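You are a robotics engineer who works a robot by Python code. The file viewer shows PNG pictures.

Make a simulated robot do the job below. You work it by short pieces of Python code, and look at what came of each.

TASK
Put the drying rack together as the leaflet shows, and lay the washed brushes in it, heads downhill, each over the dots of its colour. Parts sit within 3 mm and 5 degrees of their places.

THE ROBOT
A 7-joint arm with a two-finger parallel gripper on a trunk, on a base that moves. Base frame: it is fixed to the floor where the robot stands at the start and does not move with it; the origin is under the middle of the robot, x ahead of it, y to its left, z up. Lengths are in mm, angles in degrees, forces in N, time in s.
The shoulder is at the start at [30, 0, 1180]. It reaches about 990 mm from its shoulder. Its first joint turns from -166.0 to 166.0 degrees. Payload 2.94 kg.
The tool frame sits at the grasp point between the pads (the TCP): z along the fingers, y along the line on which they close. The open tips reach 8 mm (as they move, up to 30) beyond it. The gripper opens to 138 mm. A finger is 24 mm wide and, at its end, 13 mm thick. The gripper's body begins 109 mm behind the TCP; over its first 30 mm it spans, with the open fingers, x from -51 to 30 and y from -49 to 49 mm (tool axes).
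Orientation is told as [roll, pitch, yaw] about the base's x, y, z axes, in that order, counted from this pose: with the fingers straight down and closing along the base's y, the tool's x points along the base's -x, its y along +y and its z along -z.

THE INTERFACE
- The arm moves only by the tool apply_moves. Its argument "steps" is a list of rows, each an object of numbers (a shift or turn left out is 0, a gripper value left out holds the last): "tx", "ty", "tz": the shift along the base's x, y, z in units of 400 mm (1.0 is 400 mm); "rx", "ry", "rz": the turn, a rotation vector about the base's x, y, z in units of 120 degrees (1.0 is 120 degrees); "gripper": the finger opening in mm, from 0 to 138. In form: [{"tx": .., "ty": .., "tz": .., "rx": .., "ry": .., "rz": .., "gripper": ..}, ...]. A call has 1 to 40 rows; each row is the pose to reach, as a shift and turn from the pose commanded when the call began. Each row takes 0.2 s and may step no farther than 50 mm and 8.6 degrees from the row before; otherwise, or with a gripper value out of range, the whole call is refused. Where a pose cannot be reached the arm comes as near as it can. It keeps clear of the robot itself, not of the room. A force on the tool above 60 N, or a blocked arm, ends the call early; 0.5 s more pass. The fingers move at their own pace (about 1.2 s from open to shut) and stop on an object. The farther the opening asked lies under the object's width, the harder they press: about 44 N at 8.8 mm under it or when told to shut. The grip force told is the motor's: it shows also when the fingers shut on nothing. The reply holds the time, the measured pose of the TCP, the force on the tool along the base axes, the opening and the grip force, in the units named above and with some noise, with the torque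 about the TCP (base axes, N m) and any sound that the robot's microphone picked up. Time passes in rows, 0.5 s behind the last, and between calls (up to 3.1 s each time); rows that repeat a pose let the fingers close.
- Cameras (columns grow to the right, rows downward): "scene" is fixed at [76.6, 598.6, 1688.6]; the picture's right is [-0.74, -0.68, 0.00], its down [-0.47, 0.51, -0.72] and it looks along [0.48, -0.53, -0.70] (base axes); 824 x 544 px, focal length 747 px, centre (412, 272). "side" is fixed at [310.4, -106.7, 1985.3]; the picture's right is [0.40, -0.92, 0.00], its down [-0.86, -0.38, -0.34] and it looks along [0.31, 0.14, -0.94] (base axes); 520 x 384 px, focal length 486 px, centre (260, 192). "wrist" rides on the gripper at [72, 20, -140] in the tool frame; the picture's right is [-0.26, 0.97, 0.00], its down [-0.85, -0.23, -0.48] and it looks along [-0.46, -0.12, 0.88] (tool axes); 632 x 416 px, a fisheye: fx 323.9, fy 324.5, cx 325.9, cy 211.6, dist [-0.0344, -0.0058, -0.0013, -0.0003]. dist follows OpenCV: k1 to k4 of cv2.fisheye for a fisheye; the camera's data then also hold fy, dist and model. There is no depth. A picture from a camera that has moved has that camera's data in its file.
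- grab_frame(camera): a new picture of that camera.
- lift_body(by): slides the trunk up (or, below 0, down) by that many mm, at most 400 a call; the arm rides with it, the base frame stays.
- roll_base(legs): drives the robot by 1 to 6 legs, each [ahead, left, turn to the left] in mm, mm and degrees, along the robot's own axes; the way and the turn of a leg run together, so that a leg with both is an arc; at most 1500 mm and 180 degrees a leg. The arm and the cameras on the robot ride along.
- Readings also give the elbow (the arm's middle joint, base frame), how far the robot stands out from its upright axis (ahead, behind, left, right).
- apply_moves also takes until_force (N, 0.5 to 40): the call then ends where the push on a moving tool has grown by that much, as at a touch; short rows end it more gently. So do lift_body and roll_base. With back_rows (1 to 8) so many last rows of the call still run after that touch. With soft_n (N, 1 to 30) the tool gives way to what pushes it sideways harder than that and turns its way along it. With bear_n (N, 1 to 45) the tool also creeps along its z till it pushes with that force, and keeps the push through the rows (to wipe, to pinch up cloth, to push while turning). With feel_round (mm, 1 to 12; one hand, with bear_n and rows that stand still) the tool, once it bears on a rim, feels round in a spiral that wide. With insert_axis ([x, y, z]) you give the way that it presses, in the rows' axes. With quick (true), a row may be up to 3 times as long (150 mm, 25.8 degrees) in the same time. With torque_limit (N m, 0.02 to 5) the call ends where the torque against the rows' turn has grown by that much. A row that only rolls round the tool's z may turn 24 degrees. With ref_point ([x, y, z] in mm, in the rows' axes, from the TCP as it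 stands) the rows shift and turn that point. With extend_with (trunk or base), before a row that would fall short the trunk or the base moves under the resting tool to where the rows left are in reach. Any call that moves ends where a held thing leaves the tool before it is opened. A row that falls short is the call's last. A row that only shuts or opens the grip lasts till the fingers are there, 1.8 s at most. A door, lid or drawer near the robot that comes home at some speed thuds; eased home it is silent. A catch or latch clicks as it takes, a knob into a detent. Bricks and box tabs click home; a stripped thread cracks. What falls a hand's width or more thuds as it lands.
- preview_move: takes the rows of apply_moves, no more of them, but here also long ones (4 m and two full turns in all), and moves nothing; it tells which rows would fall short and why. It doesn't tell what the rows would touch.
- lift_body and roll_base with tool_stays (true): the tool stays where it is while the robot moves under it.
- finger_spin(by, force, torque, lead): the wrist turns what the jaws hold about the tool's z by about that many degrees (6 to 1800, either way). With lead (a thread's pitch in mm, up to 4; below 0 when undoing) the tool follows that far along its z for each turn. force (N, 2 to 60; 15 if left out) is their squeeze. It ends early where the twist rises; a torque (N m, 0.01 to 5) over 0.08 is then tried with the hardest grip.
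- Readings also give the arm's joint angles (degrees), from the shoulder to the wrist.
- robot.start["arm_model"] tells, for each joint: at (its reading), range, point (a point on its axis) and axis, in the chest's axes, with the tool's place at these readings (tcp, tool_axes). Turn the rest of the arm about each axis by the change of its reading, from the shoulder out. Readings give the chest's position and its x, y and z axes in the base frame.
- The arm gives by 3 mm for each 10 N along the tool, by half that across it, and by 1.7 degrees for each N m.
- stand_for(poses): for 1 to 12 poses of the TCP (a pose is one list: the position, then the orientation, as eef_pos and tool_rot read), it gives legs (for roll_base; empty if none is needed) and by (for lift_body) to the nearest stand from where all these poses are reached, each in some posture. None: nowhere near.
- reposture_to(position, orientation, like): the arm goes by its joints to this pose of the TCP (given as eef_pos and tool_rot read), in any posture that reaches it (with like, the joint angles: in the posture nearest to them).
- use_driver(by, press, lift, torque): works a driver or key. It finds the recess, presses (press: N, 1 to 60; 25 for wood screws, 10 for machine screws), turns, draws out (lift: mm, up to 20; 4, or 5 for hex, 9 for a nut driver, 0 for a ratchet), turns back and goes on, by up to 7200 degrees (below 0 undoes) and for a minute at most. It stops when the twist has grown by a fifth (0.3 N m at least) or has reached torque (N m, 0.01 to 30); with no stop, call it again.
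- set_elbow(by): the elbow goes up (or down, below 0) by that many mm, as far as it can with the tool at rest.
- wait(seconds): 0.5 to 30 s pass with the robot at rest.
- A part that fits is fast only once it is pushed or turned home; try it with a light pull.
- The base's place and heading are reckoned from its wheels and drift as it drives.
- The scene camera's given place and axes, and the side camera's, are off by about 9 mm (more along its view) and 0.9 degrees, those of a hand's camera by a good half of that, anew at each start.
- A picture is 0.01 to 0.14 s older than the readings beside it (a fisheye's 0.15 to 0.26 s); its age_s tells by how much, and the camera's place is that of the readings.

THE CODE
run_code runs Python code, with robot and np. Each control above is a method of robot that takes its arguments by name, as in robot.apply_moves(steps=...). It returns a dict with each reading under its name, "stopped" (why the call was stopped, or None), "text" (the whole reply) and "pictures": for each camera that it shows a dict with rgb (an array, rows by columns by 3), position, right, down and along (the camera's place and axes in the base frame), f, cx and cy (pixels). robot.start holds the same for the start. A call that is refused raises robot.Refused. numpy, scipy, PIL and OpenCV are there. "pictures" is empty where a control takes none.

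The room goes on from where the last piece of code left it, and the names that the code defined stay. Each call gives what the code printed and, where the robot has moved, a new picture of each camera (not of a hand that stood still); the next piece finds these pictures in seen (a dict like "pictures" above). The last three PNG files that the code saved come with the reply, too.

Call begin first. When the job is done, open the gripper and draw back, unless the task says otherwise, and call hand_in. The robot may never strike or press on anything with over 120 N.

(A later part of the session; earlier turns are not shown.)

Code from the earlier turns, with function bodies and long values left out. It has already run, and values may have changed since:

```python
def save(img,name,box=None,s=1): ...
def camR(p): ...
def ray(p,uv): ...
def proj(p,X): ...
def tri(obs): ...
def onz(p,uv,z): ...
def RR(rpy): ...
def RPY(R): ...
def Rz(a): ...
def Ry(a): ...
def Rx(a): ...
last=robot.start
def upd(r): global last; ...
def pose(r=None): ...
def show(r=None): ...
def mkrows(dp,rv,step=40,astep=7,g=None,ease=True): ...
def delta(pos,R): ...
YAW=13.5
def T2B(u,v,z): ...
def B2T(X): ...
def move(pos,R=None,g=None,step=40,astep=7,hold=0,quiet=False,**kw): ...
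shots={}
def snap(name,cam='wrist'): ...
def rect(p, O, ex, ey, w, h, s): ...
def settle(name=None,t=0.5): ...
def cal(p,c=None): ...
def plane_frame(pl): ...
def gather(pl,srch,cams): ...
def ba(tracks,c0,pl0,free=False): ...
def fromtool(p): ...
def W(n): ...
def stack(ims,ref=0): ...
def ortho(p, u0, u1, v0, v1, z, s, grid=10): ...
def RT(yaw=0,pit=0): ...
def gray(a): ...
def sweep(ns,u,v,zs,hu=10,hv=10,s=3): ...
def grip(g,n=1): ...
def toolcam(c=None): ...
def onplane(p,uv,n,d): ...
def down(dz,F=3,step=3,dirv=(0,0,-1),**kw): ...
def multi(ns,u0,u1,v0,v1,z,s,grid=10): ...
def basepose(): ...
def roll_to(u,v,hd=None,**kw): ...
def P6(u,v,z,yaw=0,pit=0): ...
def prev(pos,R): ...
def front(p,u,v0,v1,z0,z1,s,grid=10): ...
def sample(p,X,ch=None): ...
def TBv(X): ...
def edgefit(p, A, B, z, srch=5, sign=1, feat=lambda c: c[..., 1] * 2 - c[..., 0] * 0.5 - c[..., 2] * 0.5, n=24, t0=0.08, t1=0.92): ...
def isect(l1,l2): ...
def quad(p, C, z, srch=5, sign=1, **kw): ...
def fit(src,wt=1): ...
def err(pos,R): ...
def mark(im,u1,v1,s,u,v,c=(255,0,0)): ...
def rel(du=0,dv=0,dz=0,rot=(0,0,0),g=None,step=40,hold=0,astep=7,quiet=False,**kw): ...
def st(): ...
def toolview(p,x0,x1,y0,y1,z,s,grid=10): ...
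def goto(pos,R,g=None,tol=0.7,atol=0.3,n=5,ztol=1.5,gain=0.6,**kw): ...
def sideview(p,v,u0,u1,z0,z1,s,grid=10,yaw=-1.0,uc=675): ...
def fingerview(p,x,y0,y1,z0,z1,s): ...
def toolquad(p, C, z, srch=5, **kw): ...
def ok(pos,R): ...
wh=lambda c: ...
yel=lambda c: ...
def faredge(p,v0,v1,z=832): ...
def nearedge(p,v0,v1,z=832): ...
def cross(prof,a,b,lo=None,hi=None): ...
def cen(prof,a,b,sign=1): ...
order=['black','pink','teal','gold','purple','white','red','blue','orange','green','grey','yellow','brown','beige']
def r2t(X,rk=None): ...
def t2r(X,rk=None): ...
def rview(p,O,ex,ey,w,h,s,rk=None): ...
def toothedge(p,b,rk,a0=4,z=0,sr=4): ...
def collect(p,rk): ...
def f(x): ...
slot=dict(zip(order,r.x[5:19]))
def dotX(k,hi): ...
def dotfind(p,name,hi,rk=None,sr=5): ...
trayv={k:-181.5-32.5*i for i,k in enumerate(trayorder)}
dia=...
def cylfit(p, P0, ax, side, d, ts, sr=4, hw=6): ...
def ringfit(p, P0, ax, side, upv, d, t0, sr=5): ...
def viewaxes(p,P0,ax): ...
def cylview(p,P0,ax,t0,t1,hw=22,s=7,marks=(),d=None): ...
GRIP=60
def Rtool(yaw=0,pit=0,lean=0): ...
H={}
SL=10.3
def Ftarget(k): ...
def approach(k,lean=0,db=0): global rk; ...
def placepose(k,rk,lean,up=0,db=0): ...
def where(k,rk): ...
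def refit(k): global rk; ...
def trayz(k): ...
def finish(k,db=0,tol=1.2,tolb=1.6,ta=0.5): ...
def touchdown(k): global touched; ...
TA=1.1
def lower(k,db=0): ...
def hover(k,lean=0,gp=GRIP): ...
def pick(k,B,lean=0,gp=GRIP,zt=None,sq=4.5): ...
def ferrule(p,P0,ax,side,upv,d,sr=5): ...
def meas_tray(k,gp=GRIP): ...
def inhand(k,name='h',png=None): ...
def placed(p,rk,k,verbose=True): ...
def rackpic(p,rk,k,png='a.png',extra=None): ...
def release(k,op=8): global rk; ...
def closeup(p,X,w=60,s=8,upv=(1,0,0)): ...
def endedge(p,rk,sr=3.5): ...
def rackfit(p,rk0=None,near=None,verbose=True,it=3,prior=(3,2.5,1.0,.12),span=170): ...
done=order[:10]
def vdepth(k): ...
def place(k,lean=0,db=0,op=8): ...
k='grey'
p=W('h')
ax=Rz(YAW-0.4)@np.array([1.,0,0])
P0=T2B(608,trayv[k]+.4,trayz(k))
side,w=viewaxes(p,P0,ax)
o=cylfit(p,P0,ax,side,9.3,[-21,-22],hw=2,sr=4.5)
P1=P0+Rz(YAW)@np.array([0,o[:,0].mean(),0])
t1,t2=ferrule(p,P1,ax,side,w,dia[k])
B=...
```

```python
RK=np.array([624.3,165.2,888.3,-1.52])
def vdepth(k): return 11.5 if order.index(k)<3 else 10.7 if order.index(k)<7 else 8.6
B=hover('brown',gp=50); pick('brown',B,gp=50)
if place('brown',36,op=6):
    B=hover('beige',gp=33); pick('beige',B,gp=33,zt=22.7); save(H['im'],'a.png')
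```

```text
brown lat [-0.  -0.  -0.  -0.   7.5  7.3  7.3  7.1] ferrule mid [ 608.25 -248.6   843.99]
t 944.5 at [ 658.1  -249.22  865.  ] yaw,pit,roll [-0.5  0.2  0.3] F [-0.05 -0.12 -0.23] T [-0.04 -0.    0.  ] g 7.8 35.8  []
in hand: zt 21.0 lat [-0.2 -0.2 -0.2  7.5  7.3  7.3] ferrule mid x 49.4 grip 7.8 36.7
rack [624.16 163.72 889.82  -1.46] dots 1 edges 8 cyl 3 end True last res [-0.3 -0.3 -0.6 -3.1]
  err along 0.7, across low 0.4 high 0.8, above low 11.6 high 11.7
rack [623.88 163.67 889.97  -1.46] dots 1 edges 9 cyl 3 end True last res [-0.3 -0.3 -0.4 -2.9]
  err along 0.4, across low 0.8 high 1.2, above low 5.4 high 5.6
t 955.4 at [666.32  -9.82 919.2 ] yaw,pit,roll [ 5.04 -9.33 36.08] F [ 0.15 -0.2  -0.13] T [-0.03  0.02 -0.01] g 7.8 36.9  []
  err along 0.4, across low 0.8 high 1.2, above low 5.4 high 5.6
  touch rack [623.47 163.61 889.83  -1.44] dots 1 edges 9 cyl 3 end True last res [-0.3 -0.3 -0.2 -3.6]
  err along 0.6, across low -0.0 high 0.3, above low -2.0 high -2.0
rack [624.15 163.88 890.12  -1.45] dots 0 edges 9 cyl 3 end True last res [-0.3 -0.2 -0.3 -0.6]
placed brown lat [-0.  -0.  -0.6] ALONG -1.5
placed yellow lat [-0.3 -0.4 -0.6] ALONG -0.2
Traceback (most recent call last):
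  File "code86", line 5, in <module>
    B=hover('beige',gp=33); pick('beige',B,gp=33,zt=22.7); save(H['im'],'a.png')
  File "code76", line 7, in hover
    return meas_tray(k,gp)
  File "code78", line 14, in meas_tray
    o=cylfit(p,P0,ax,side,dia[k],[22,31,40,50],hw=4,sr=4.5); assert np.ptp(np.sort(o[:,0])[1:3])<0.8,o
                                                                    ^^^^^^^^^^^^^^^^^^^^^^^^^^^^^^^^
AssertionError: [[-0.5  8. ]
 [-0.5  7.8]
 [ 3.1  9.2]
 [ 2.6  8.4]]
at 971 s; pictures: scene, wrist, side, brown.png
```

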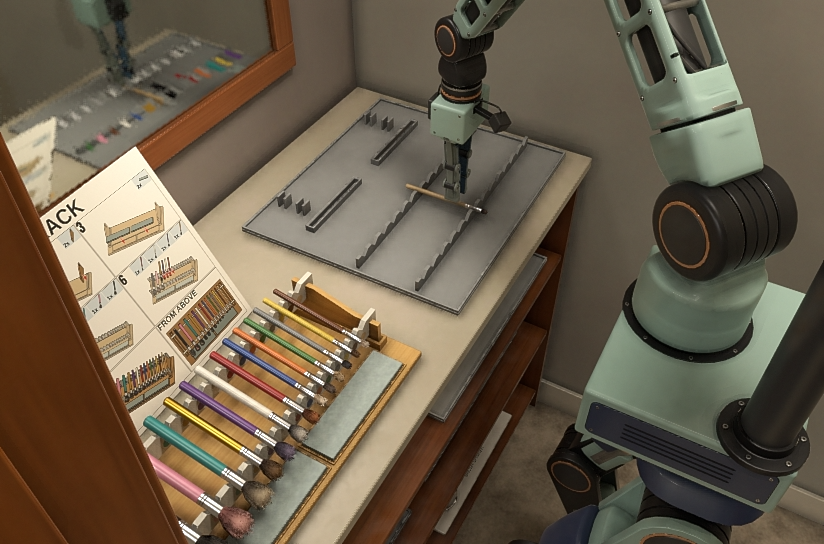

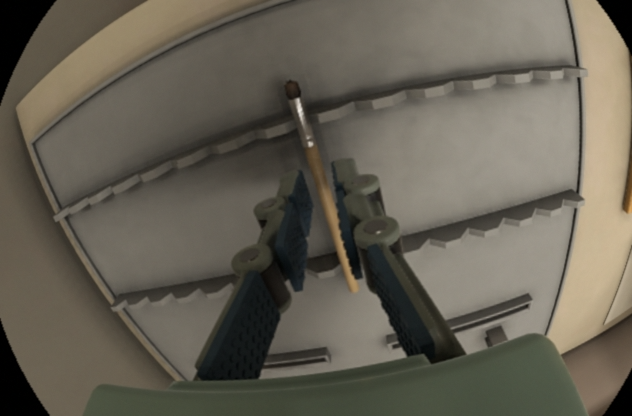

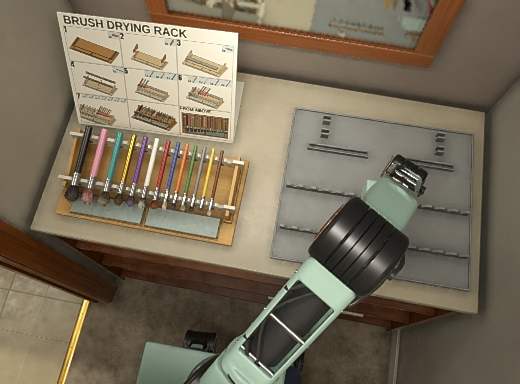

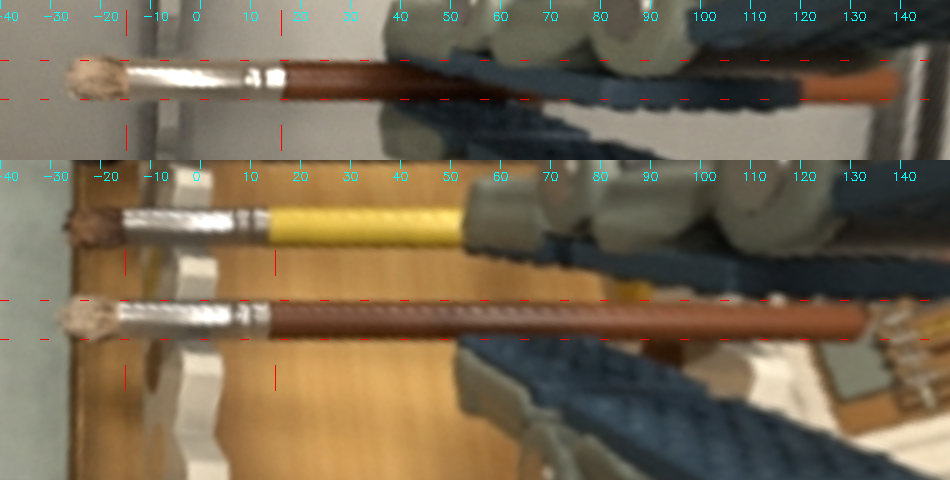

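```python
k='brown'; rel(dz=60,quiet=True); move(T2B(665,-130,985),Rtool(-1,-SL,0),quiet=True,g=13.8)
H.update(k=k,gp=50,fx=50,zt=21.5,y=-0.3)
p,R=placepose(k,RK,36); upv=-R[:,2]
move(p+upv*25+[0,0,40],R,quiet=True); move(p+upv*25,R,quiet=True,step=12); settle('h')
rk=rackfit(W('h'),near=slot[k]); a0=placed(W('h'),rk,k)
p,R=placepose(k,rk,36,-1.5); move(p+upv*12,R,quiet=True,step=4); settle('h'); rk=rackfit(W('h'),rk,near=slot[k])
p,R=placepose(k,rk,36,-1.5); print('tool-frame error',(p-pose()[0])@R)
move(p,R,quiet=True,step=2,until_force=2); e=refit(k); st()
rackpic(W('h'),rk,k,png='a.png');
```

```text
rack [624.14 164.27 889.46  -1.51] dots 0 edges 9 cyl 4 end True last res [-0.4 -0.2  0.1 -0.2 -0.7]
placed brown lat [-0.1 -0.1 -0.7] ALONG -1.5
rack [624.43 163.31 890.5   -1.48] dots 0 edges 9 cyl 4 end True last res [-0.3 -0.1  0.2 -0.6 -0.9]
tool-frame error [-0.09 -0.24 12.52]
rack [623.86 163.87 889.56  -1.39] dots 0 edges 9 cyl 4 end True last res [-0.5 -0.1  0.4 -0.4 -5.4]
  err along -0.2, across low 0.0 high 0.3, above low -1.1 high -0.6
t 982.9 at [666.3  -10.74 912.9 ] yaw,pit,roll [ 5.18 -9.48 36.2 ] F [ 0.01 -0.28 -0.06] T [-0.01  0.02 -0.01] g 13.7 0.3  []
at 983 s; pictures: scene, wrist, side, a.png
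```

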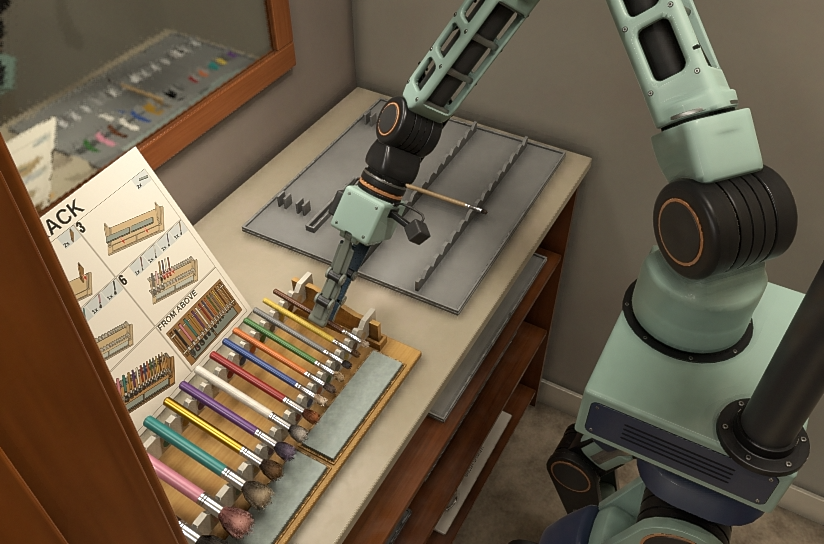

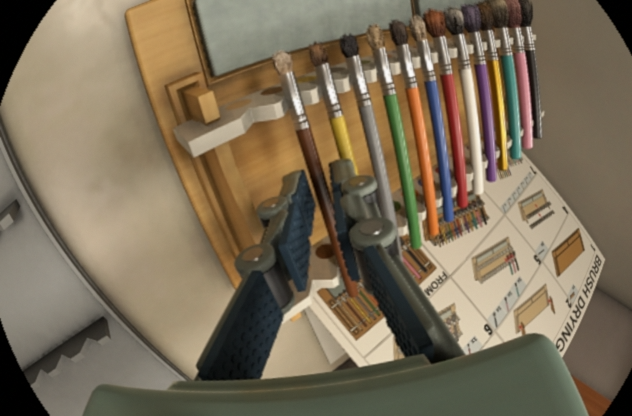

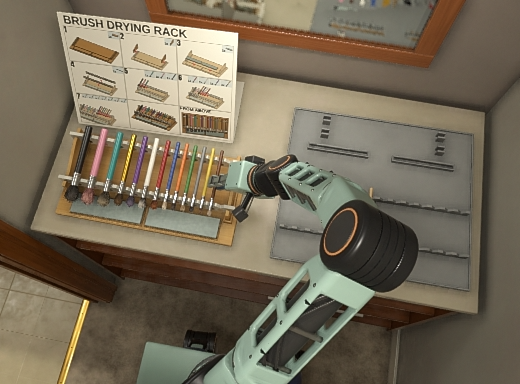

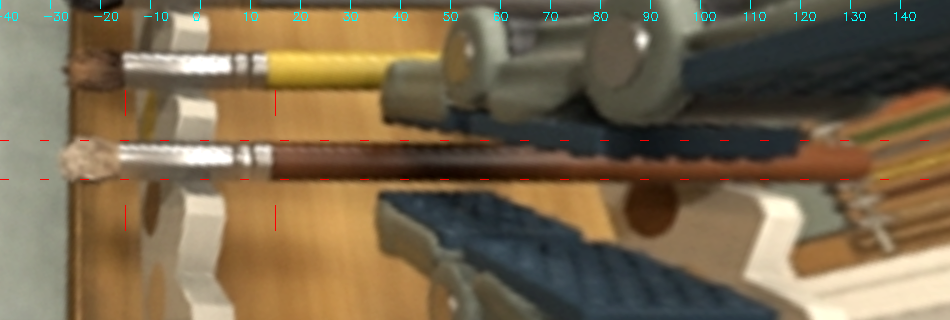

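```python
grip(4.3); settle('g'); st(); assert last['gripper_force']>6
H['w']=last['grip_width']; H['zt']=22.0
rel(du=1.5,dz=4,step=1.5,hold=1,quiet=True); done.remove('brown'); settle('h'); inhand(k); e=refit(k)
TA=1.3
if finish(k,0,tol=1.0,ta=TA,tolb=1.4): release(k,6); done.append(k)
else: print('NOT RELEASED')
```

```text
t 984.0 at [666.3  -10.74 912.9 ] yaw,pit,roll [ 5.18 -9.48 36.2 ] F [ 0.08 -0.37 -0.18] T [0.   0.01 0.01] g 8.0 15.0  []
in hand: zt 22.0 lat [-0.2  0.2  0.2  6.7  7.7  7.7] ferrule mid x 50.75 grip 8.0 15.2
rack [622.3  163.13 890.15  -1.36] dots 1 edges 9 cyl 3 end True last res [-0.4 -0.3 -0.4 -3.3]
  err along 0.3, across low 1.7 high 1.9, above low 1.0 high 1.5
  err along 0.3, across low 1.7 high 1.9, above low 1.0 high 1.5
  touch rack [621.92 162.19 893.08  -1.33] dots 0 edges 9 cyl 3 end True last res [ 0.3 -0.2 -1.1 -0.7]
  err along 2.2, across low 2.6 high 2.7, above low -4.2 high -3.6
rack [621.59 160.52 893.62  -1.46] dots 0 edges 9 cyl 3 end True last res [ 0.3 -0.1 -1.3 -0.8]
  err along 2.4, across low 0.6 high 1.0, above low -1.3 high -0.8
  touch rack [622.24 160.76 893.66  -1.41] dots 0 edges 8 cyl 3 end True last res [ 0.4 -0.1 -1.4 -0.5]
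  err along 1.5, across low 0.5 high 0.8, above low -2.4 high -1.8
rack [621.48 151.91 891.67  -1.5 ] dots 0 edges 2 cyl 3 end True last res [ 0.1 -0.3 -0.5 -1. ]
placed brown lat [1.5 1.4 3. ] ALONG 6.0
placed yellow lat [-0.2 -0.2 -0.2] ALONG 6.0
at 1000 s; pictures: scene, wrist, side, brown.png
```

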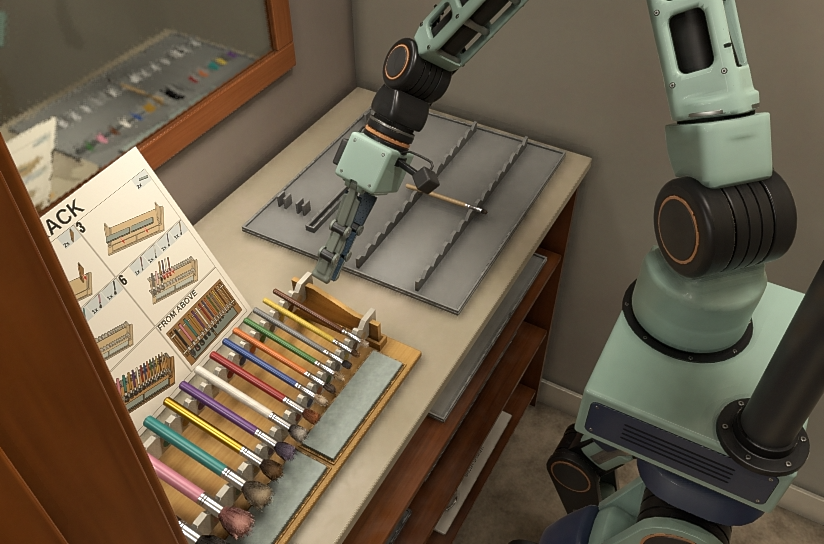

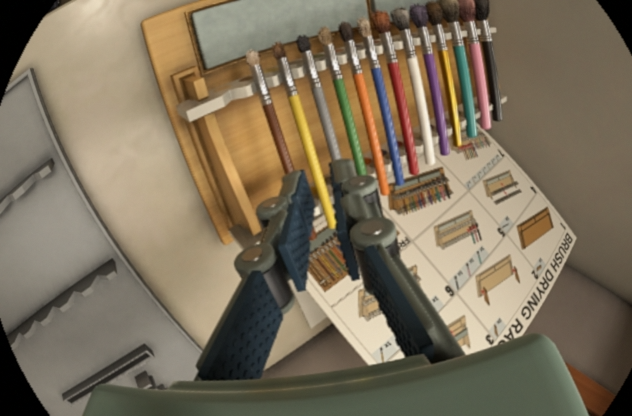

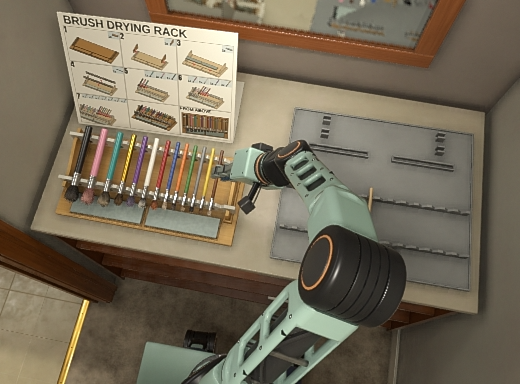

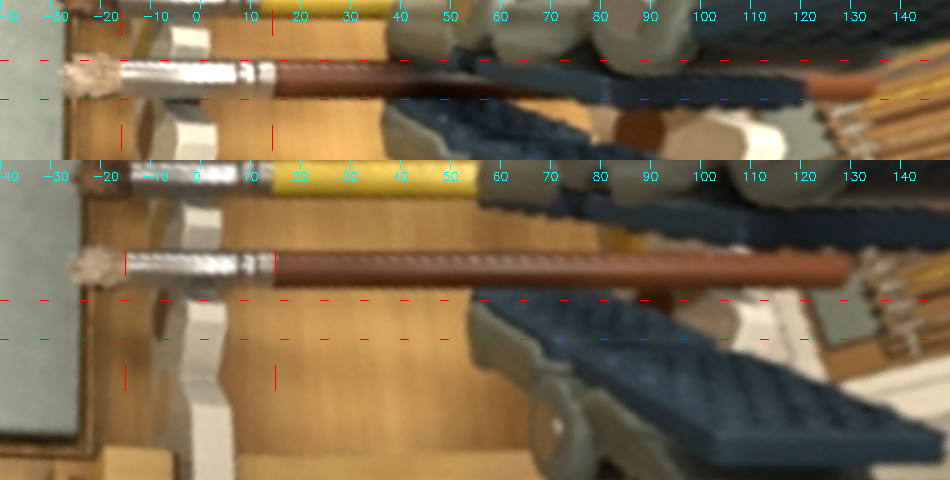

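```python
move(T2B(660,0,985),Rtool(0,-10),quiet=True,g=138)
move(T2B(640,10,950),Rtool(0,-25),quiet=True); settle('V0')
move(T2B(655,10,950),Rtool(0,0),quiet=True); settle('V1')
def rackfit2(p,rk0,near,span=130,verbose=True):
    # dots where seen + comb back edge + pad end; z held near its known value
    global done
    keep=done; done=[]
    try: return rackfit(p,rk0,near=near,verbose=verbose,prior=(3,2.5,0.6,.1),span=span)
    finally: done=keep
RK=np.array([624.3,165.8,887.8,-1.55])
for n in('V0','V1'):
    r_=rackfit2(W(n),RK,-140); shots[n]['rk']=r_
    for k in order[8:13]: placed(W(n),r_,k)
r_=shots['V1']['rk']
save(np.vstack([rview(W('V1'),(45,-40,-2),(0,-1,0),(-1,0,0),190,90,7,r_),rview(W('V0'),(-4,-40,12),(0,-1,0),(0,0,-1),190,50,7,shots['V0']['rk']),rview(W('V0'),(105,-40,32),(0,-1,0),(0,0,-1),190,50,7,shots['V0']['rk'])]),'a.png')
```

```text
rack [624.06 166.03 887.9   -1.55] dots 2 edges 9 cyl 0 end True last res [-1.8]
placed orange lat [0.4 0.4 0.4] ALONG 0.2
placed green lat [0.1 0.2 0.1] ALONG -0.5
placed grey lat [0.1 0.1 0.1] ALONG 0.2
placed yellow lat [-0.1 -0.1 -0.2] ALONG -0.1
placed brown lat [-0.2 -0.2 -0.2] ALONG -0.8
rack [625.38 163.96 887.85  -1.68] dots 0 edges 9 cyl 0 end True last res [-0.1]
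placed orange lat [1.3 1.3 0.5] ALONG 0.1
placed green lat [1.  0.9 0.9] ALONG -0.9
placed grey lat [0.9 0.8 0.8] ALONG -0.0
placed yellow lat [0.7 0.7 0.7] ALONG -0.3
placed brown lat [0.6 0.6 0.6] ALONG -1.0
at 1006 s; pictures: scene, wrist, side, a.png
```

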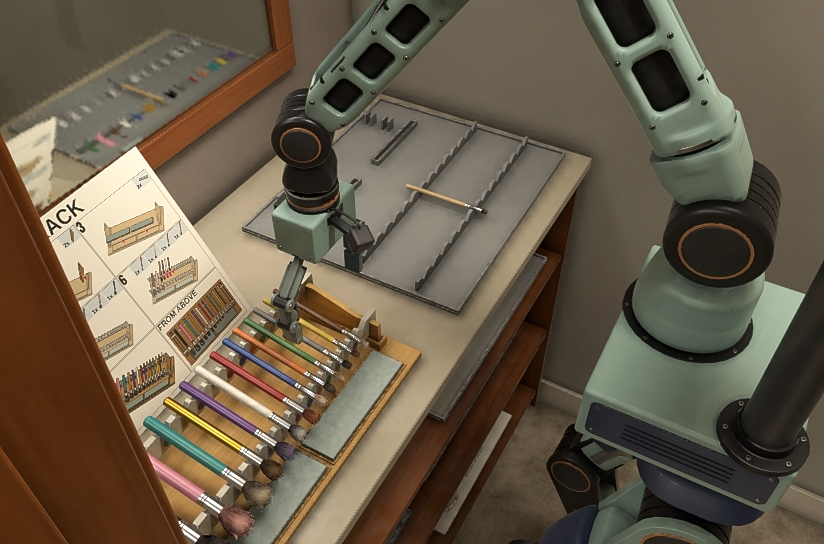

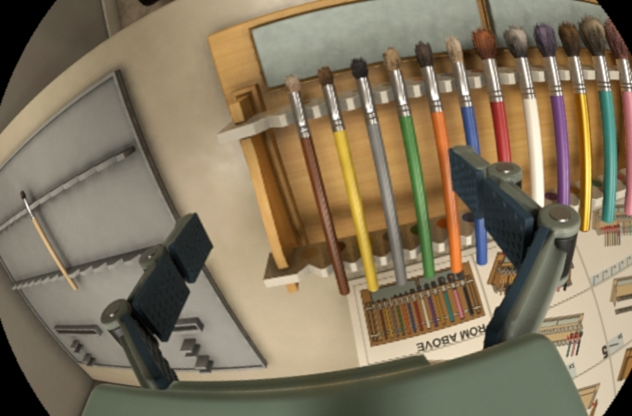

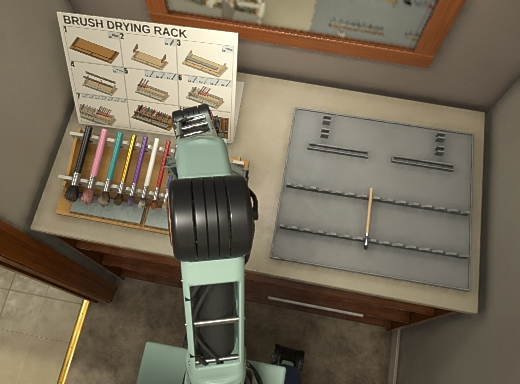

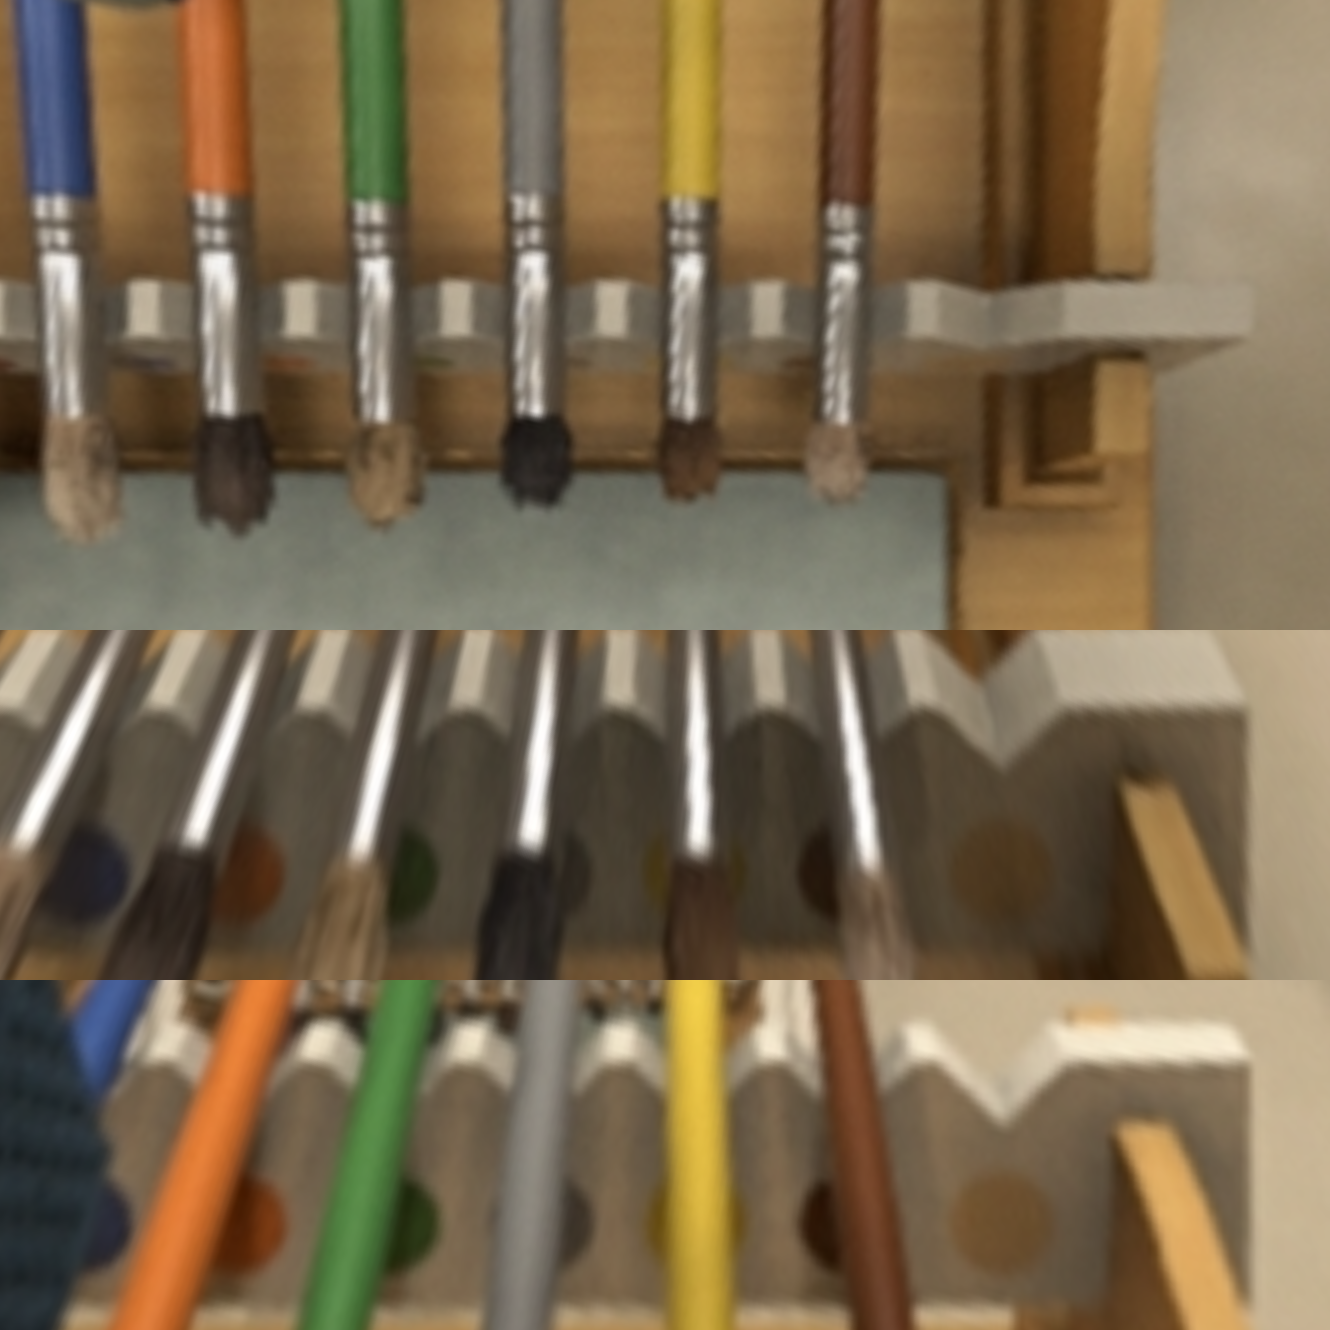

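```python
def meas_tray(k,gp=GRIP):
    p=W('h'); ax=Rz(YAW-0.4)@np.array([1.,0,0]); P0=T2B(608,trayv[k]+.4,trayz(k)); side,w=viewaxes(p,P0,ax)
    o=cylfit(p,P0,ax,side,dia[k],[20,23,26,29],hw=3,sr=4.5); assert np.ptp(o[:,0])<0.8,o
    off=np.median(o[:,0])/(side@(Rz(YAW)@[0,1,0]))
    P1=P0+Rz(YAW)@np.array([0,off,0]); t1,t2=ferrule(p,P1,ax,side,w,dia[k])
    print(k,'lat',o.T.ravel(),'ferrule mid',B2T(P1+ax*(t1+t2)/2))
    return P1,ax,t1,t2
rel(dz=30,quiet=True)
B=hover('beige',gp=35); pick('beige',B,gp=35,zt=22.5,sq=3.4); save(H['im'],'a.png',None,1.4)
```

```text
beige lat [-1.  -1.1 -1.  -1.   8.2  8.2  8.   8. ] ferrule mid [ 607.25 -377.6   843.77]
t 1015.8 at [ 643.56 -377.47  865.8 ] yaw,pit,roll [-0.5  0.  -0.1] F [0.06 0.37 0.09] T [ 0.01 -0.01  0.03] g 7.7 13.0  []
in hand: zt 22.0 lat [-0.4 -1.1 -0.3  7.8  6.8  7.8] ferrule mid x 35.45 grip 7.7 12.6
at 1019 s; pictures: scene, wrist, side, a.png
```

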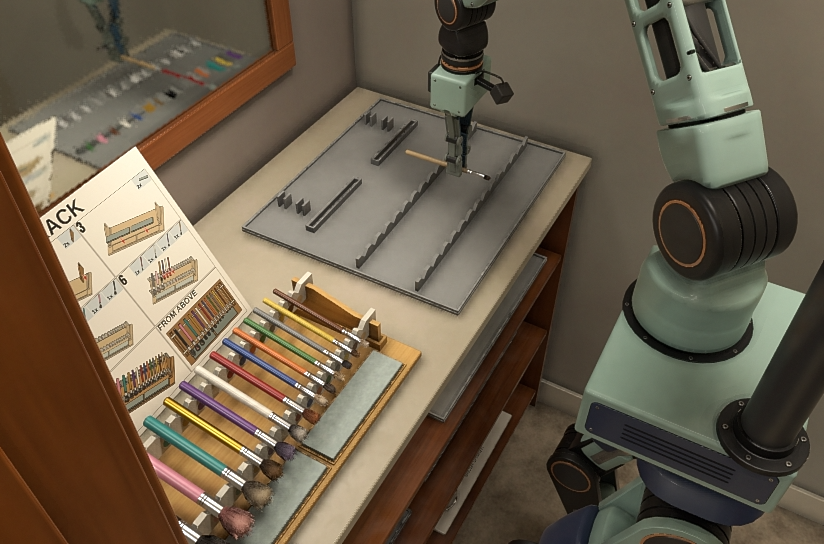

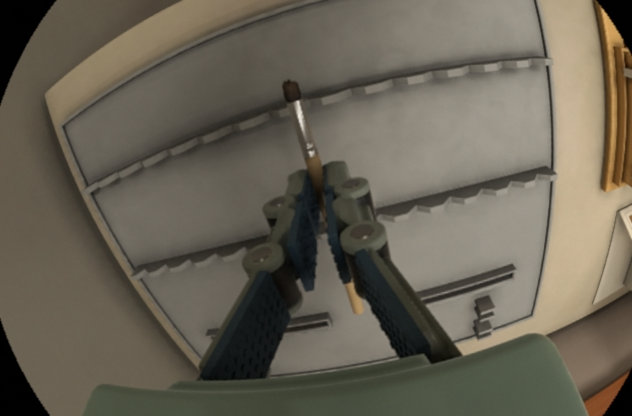

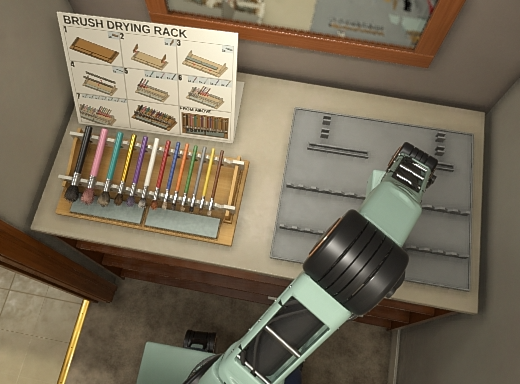

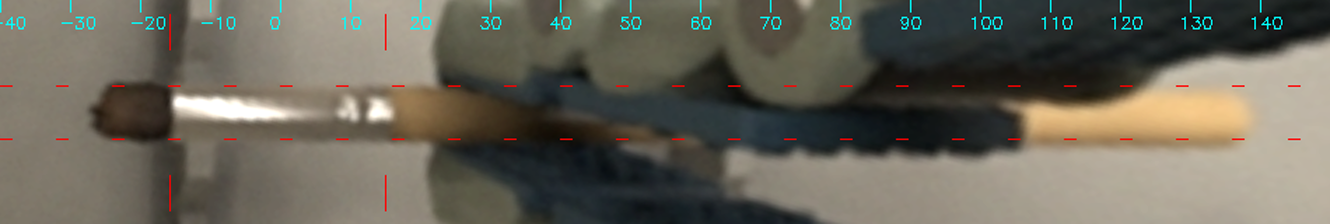

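```python
k='beige'; done=[n for n in order[:12]]
def refit(k):
    global rk
    settle('h'); rk=rackfit(W('h'),rk,near=slot[k],prior=(3,2.5,0.3,.08),span=135); return where(k,rk)
rk=RK.copy()
move(T2B(655,-130,985),Rtool(-1,-SL,0),quiet=True)
p,R=placepose(k,RK,0,16,-2); move(p+[0,0,40],R,quiet=True); move(p,R,quiet=True,step=10); refit(k)
p,R=placepose(k,rk,0,9,-2); move(p+T2B(1,0,0),R,quiet=True,step=3,until_force=2); e=refit(k); st()
rackpic(W('h'),rk,k,png='a.png');
```

```text
rack [625.1  165.12 887.9   -1.57] dots 0 edges 7 cyl 2 end True last res [-1.2  0.  -2. ]
  err along -1.3, across low -2.0 high -3.0, above low 15.6 high 15.0
rack [624.74 165.19 887.9   -1.55] dots 0 edges 7 cyl 2 end True last res [-1.1 -0.1 -1.7]
  err along 2.3, across low -2.5 high -2.3, above low 8.1 high 7.9
t 1027.3 at [654.05 -20.66 921.6 ] yaw,pit,roll [ -1.72 -10.18  -0.8 ] F [-0.32  0.1  -0.22] T [ 0.   -0.04 -0.02] g 7.7 13.0  []
at 1027 s; pictures: scene, wrist, side, a.png
```

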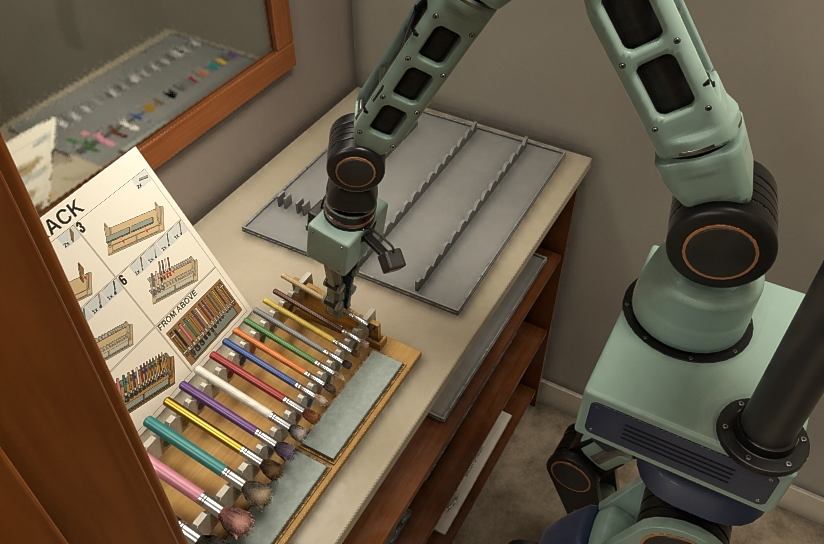

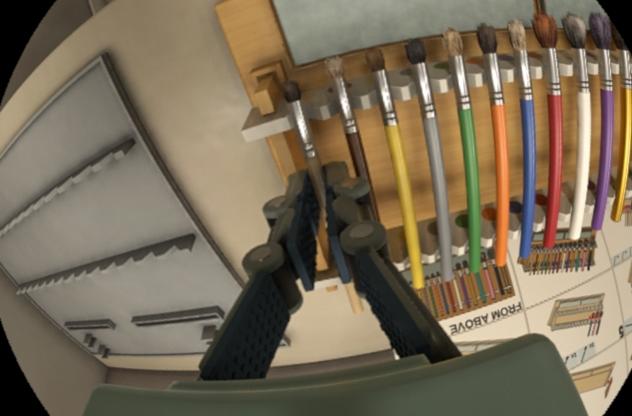

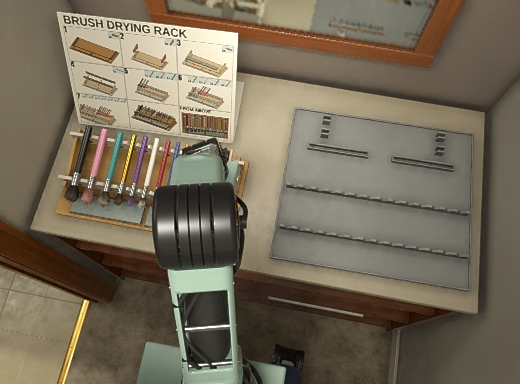

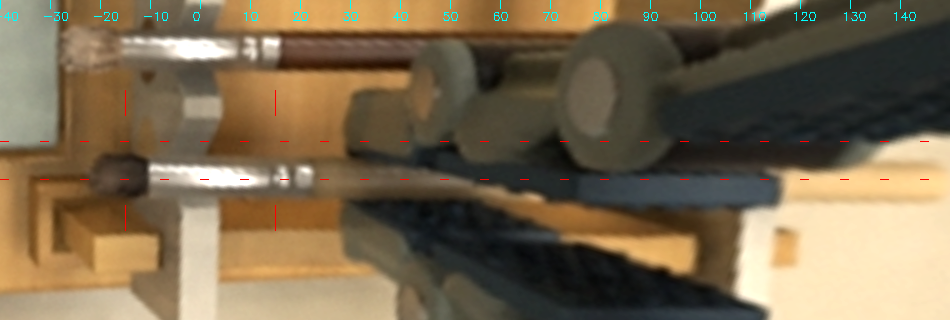

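```python
TA=1.2
e,e2=lower(k,-2.0); st(); print(touched)
rackpic(W('h'),rk,k,png='a.png');
```

```text
err along 2.3, across low -2.5 high -2.3, above low 8.1 high 7.9
  touch rack [625.6  165.14 887.92  -1.57] dots 0 edges 7 cyl 2 end True last res [-1.3 -0.  -2. ]
  err along 0.2, across low -1.0 high -0.9, above low -1.2 high -1.4
t 1032.3 at [652.75 -19.21 912.3 ] yaw,pit,roll [ -1.72 -10.18  -0.8 ] F [-0.06  0.84  0.29] T [ 0.   -0.03  0.05] g 7.7 12.6  []
True
at 1032 s; pictures: scene, wrist, side, a.png
```

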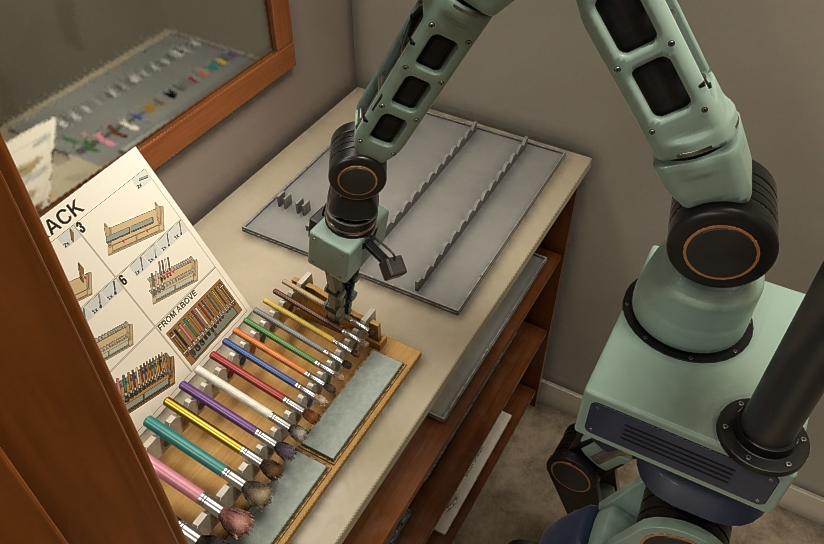

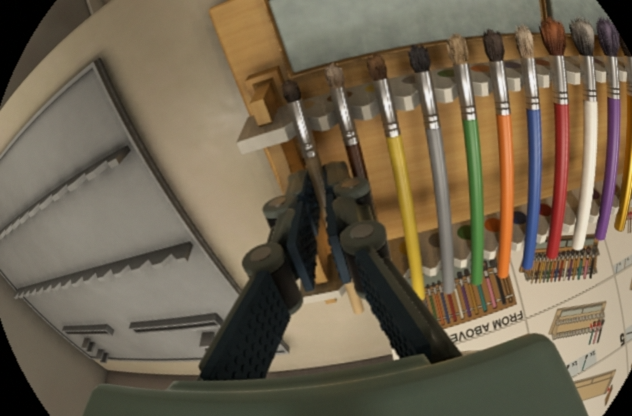

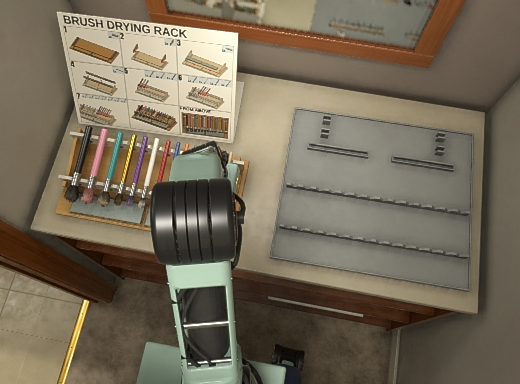

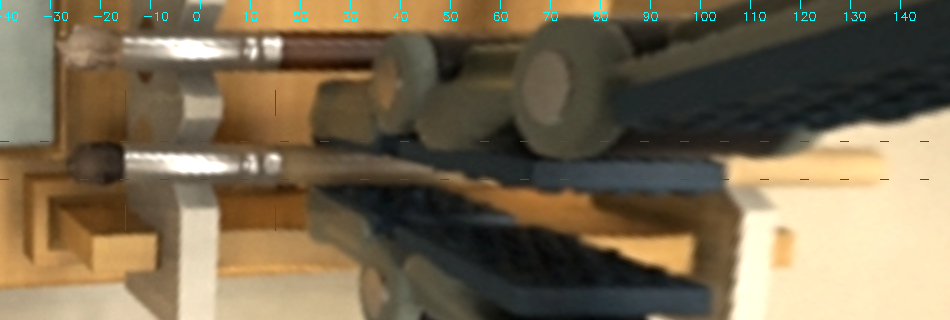

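```python
import inspect
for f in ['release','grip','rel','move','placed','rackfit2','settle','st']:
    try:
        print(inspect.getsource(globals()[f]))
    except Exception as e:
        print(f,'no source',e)
print(st())
print(k,H.keys() if hasattr(H,'keys') else H, rk, RK)
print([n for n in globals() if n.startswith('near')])
```

```text
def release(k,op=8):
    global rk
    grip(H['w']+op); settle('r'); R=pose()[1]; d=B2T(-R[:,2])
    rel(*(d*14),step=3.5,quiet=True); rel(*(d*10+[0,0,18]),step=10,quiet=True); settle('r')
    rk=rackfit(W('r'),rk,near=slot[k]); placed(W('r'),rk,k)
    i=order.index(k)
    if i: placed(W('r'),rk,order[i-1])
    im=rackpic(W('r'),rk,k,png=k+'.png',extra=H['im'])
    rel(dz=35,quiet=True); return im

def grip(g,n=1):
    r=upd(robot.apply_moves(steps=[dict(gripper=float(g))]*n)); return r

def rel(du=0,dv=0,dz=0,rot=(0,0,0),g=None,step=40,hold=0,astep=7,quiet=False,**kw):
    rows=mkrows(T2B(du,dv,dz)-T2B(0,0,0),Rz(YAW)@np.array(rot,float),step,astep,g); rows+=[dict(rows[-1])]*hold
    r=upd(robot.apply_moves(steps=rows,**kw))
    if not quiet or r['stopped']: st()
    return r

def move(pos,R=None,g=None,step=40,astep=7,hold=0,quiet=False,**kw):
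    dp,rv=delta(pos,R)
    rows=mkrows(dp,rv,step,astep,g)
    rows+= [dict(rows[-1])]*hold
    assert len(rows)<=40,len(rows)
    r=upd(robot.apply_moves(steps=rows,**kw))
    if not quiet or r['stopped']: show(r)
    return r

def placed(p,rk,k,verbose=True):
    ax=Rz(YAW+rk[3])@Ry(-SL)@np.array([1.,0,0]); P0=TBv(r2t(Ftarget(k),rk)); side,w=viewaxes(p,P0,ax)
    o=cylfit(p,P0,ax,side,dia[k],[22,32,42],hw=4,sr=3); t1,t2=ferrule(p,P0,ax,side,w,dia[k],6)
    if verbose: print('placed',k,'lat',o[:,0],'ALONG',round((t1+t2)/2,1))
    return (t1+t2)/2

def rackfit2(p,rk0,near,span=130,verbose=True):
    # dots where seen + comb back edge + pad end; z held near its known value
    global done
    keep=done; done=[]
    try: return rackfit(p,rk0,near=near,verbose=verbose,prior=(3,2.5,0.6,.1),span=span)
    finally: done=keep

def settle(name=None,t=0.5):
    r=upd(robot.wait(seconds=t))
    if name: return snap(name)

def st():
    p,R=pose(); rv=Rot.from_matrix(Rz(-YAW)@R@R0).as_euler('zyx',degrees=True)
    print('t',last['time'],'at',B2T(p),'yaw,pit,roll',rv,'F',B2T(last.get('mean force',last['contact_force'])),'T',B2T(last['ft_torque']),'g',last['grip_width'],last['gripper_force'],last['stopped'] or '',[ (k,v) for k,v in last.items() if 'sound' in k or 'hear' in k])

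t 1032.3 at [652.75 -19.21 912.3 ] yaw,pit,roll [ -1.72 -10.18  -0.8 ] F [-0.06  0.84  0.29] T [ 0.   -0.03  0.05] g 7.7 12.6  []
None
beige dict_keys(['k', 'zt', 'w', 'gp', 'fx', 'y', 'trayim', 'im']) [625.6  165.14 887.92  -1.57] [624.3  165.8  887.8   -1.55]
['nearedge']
at 1032 s; pictures: none, as the robot has not moved
```

```python
grip(11.7); st(); settle('r0'); st()
save(W('r0')['rgb'],'r0.png')
```

```text
t 1032.9 at [652.31 -19.31 912.6 ] yaw,pit,roll [ -1.67 -10.89  -0.51] F [0.08 0.8  0.82] T [0.01 0.03 0.  ] g 11.5 0.0  []
t 1033.4 at [652.34 -19.22 912.6 ] yaw,pit,roll [ -1.77 -10.69  -0.52] F [-0.69  0.43  0.75] T [ 0.02 -0.03  0.03] g 11.5 0.1  []
at 1033 s; pictures: scene, wrist, side, r0.png
```

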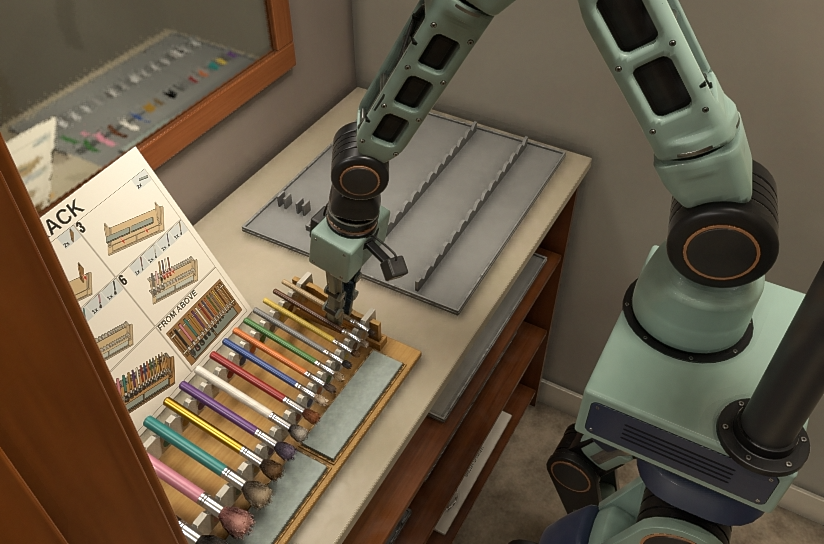

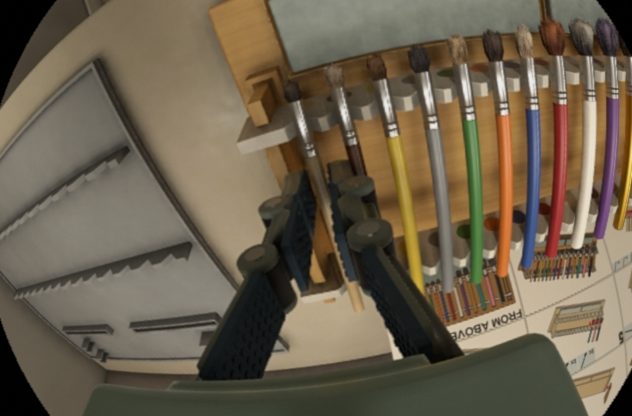

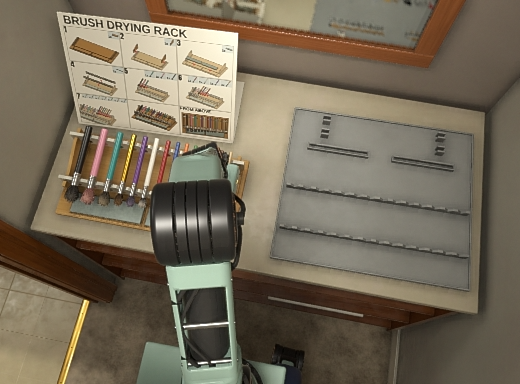

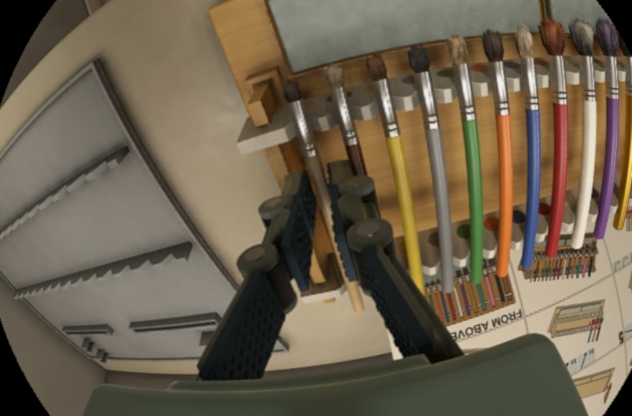

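```python
R=pose()[1]; d=B2T(-R[:,2]); print(d)
rel(*(d*7),step=1.5); settle('r1')
rel(*(d*8),step=2.5); settle('r2')
save(np.hstack([W('r1')['rgb'],W('r2')['rgb']]),'r1.png')
```

```text
[-0.19  0.01  0.98]
t 1035.1 at [650.05 -20.62 917.4 ] yaw,pit,roll [ -1.67 -10.79  -0.51] F [ 0.2  -0.46 -0.7 ] T [ 0.03  0.   -0.05] g 11.7 0.4  []
t 1037.0 at [649.88 -18.73 927.5 ] yaw,pit,roll [ -1.67 -10.79  -0.51] F [0.14 0.58 0.1 ] T [-0.03  0.01  0.  ] g 12.1 0.1  []
at 1038 s; pictures: scene, wrist, side, r1.png
```

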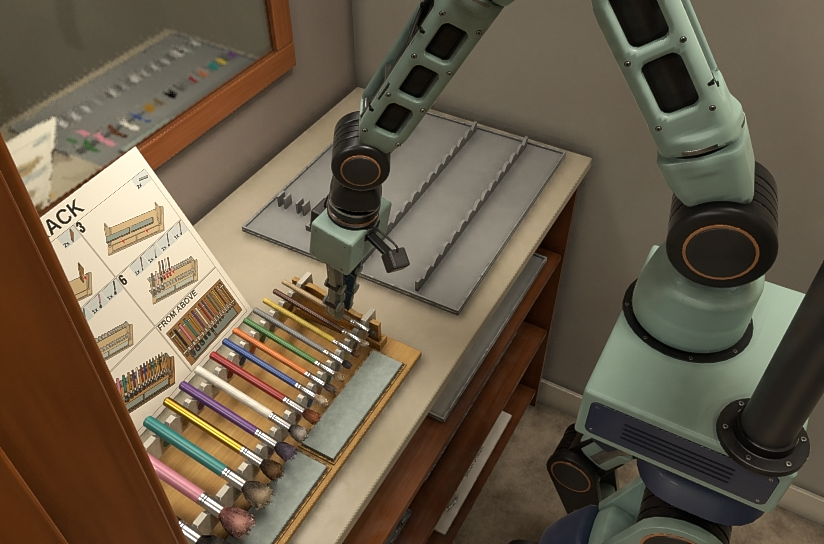

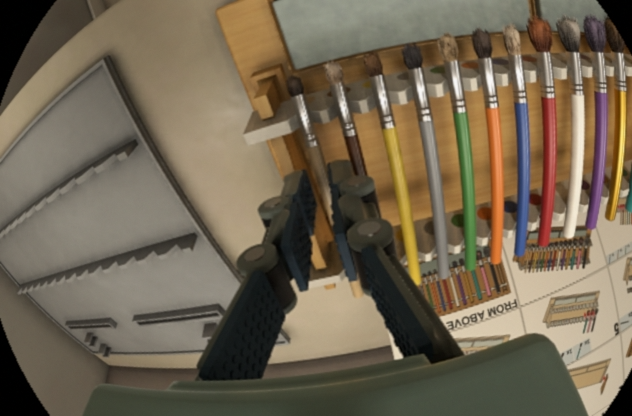

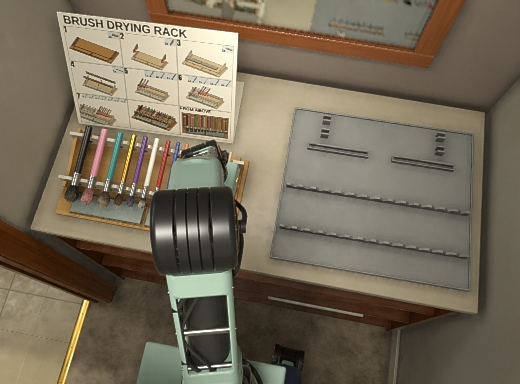

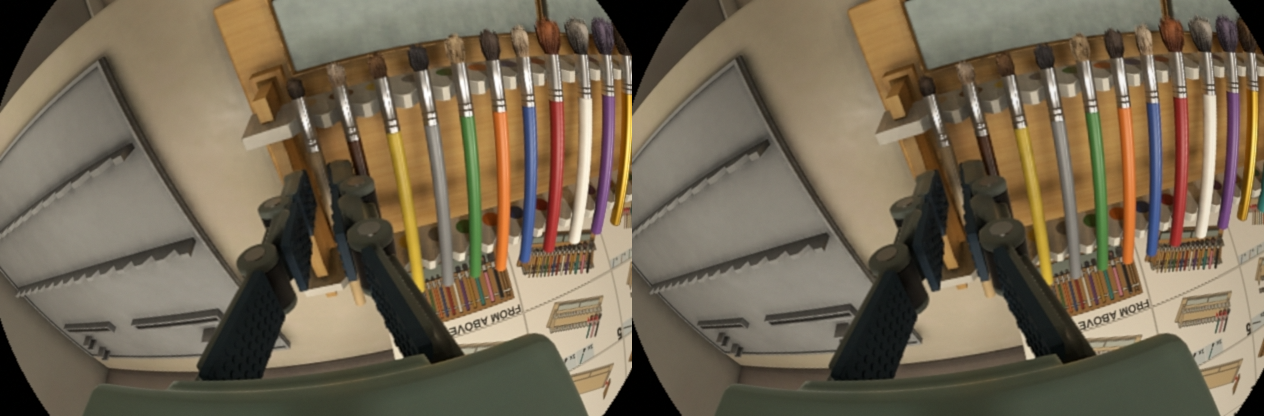

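```python
rel(dz=30,step=10,quiet=True)
done=list(order)
grip(138)
move(T2B(640,10,955),Rtool(0,-25),quiet=True); settle('v1'); st()
r1_=rackfit2(W('v1'),RK,near=slot['yellow']); print(r1_)
for kk in order[-6:]:
    try: placed(W('v1'),r1_,kk)
    except Exception as e: print(kk,e)
move(T2B(655,10,955),Rtool(0,0),quiet=True); settle('v2'); st()
r2_=rackfit2(W('v2'),RK,near=slot['yellow']); print(r2_)
for kk in order[-6:]:
    try: placed(W('v2'),r2_,kk)
    except Exception as e: print(kk,e)
import cv2
save(cv2.resize(W('v1')['rgb'],None,fx=2,fy=2,interpolation=cv2.INTER_CUBIC),'v1.png')
save(cv2.resize(W('v2')['rgb'],None,fx=2,fy=2,interpolation=cv2.INTER_CUBIC),'v2.png')
```

```text
t 1042.3 at [641.04   9.1  956.  ] yaw,pit,roll [  0.05 -24.8    0.11] F [ 0.1  -0.17  0.07] T [ 0.    0.   -0.01] g 137.8 0.0  []
rack [625.06 163.61 887.87  -1.56] dots 0 edges 9 cyl 0 end True last res [-0.1]
[625.06 163.61 887.87  -1.56]
placed orange lat [2.  2.  2.1] ALONG -0.0
placed green lat [1.7 1.7 1.7] ALONG -0.8
placed grey lat [1.6 1.6 1.6] ALONG 0.1
placed yellow lat [1.3 1.2 1.2] ALONG -0.2
placed brown lat [1.1 1.1 1.1] ALONG -1.0
placed beige lat [0.5 0.6 0.6] ALONG -0.4
t 1044.4 at [654.94  10.91 952.9 ] yaw,pit,roll [ 0.1  0.  -0. ] F [-0.44  0.08 -0.11] T [-0.01  0.01  0.03] g 137.8 0.0  []
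rack [624.29 165.09 887.82  -1.53] dots 0 edges 9 cyl 0 end True last res [-0.1]
[624.29 165.09 887.82  -1.53]
placed orange lat [0.9 0.9 0.9] ALONG -0.1
placed green lat [0.6 0.6 0.6] ALONG -1.0
placed grey lat [0.6 0.6 0.6] ALONG -0.1
placed yellow lat [0.6 0.5 0.5] ALONG -0.5
placed brown lat [0.6 0.6 0.5] ALONG -1.2
placed beige lat [-0.3 -0.3 -0.4] ALONG -0.7
at 1044 s; pictures: scene, wrist, side, v1.png, v2.png
```

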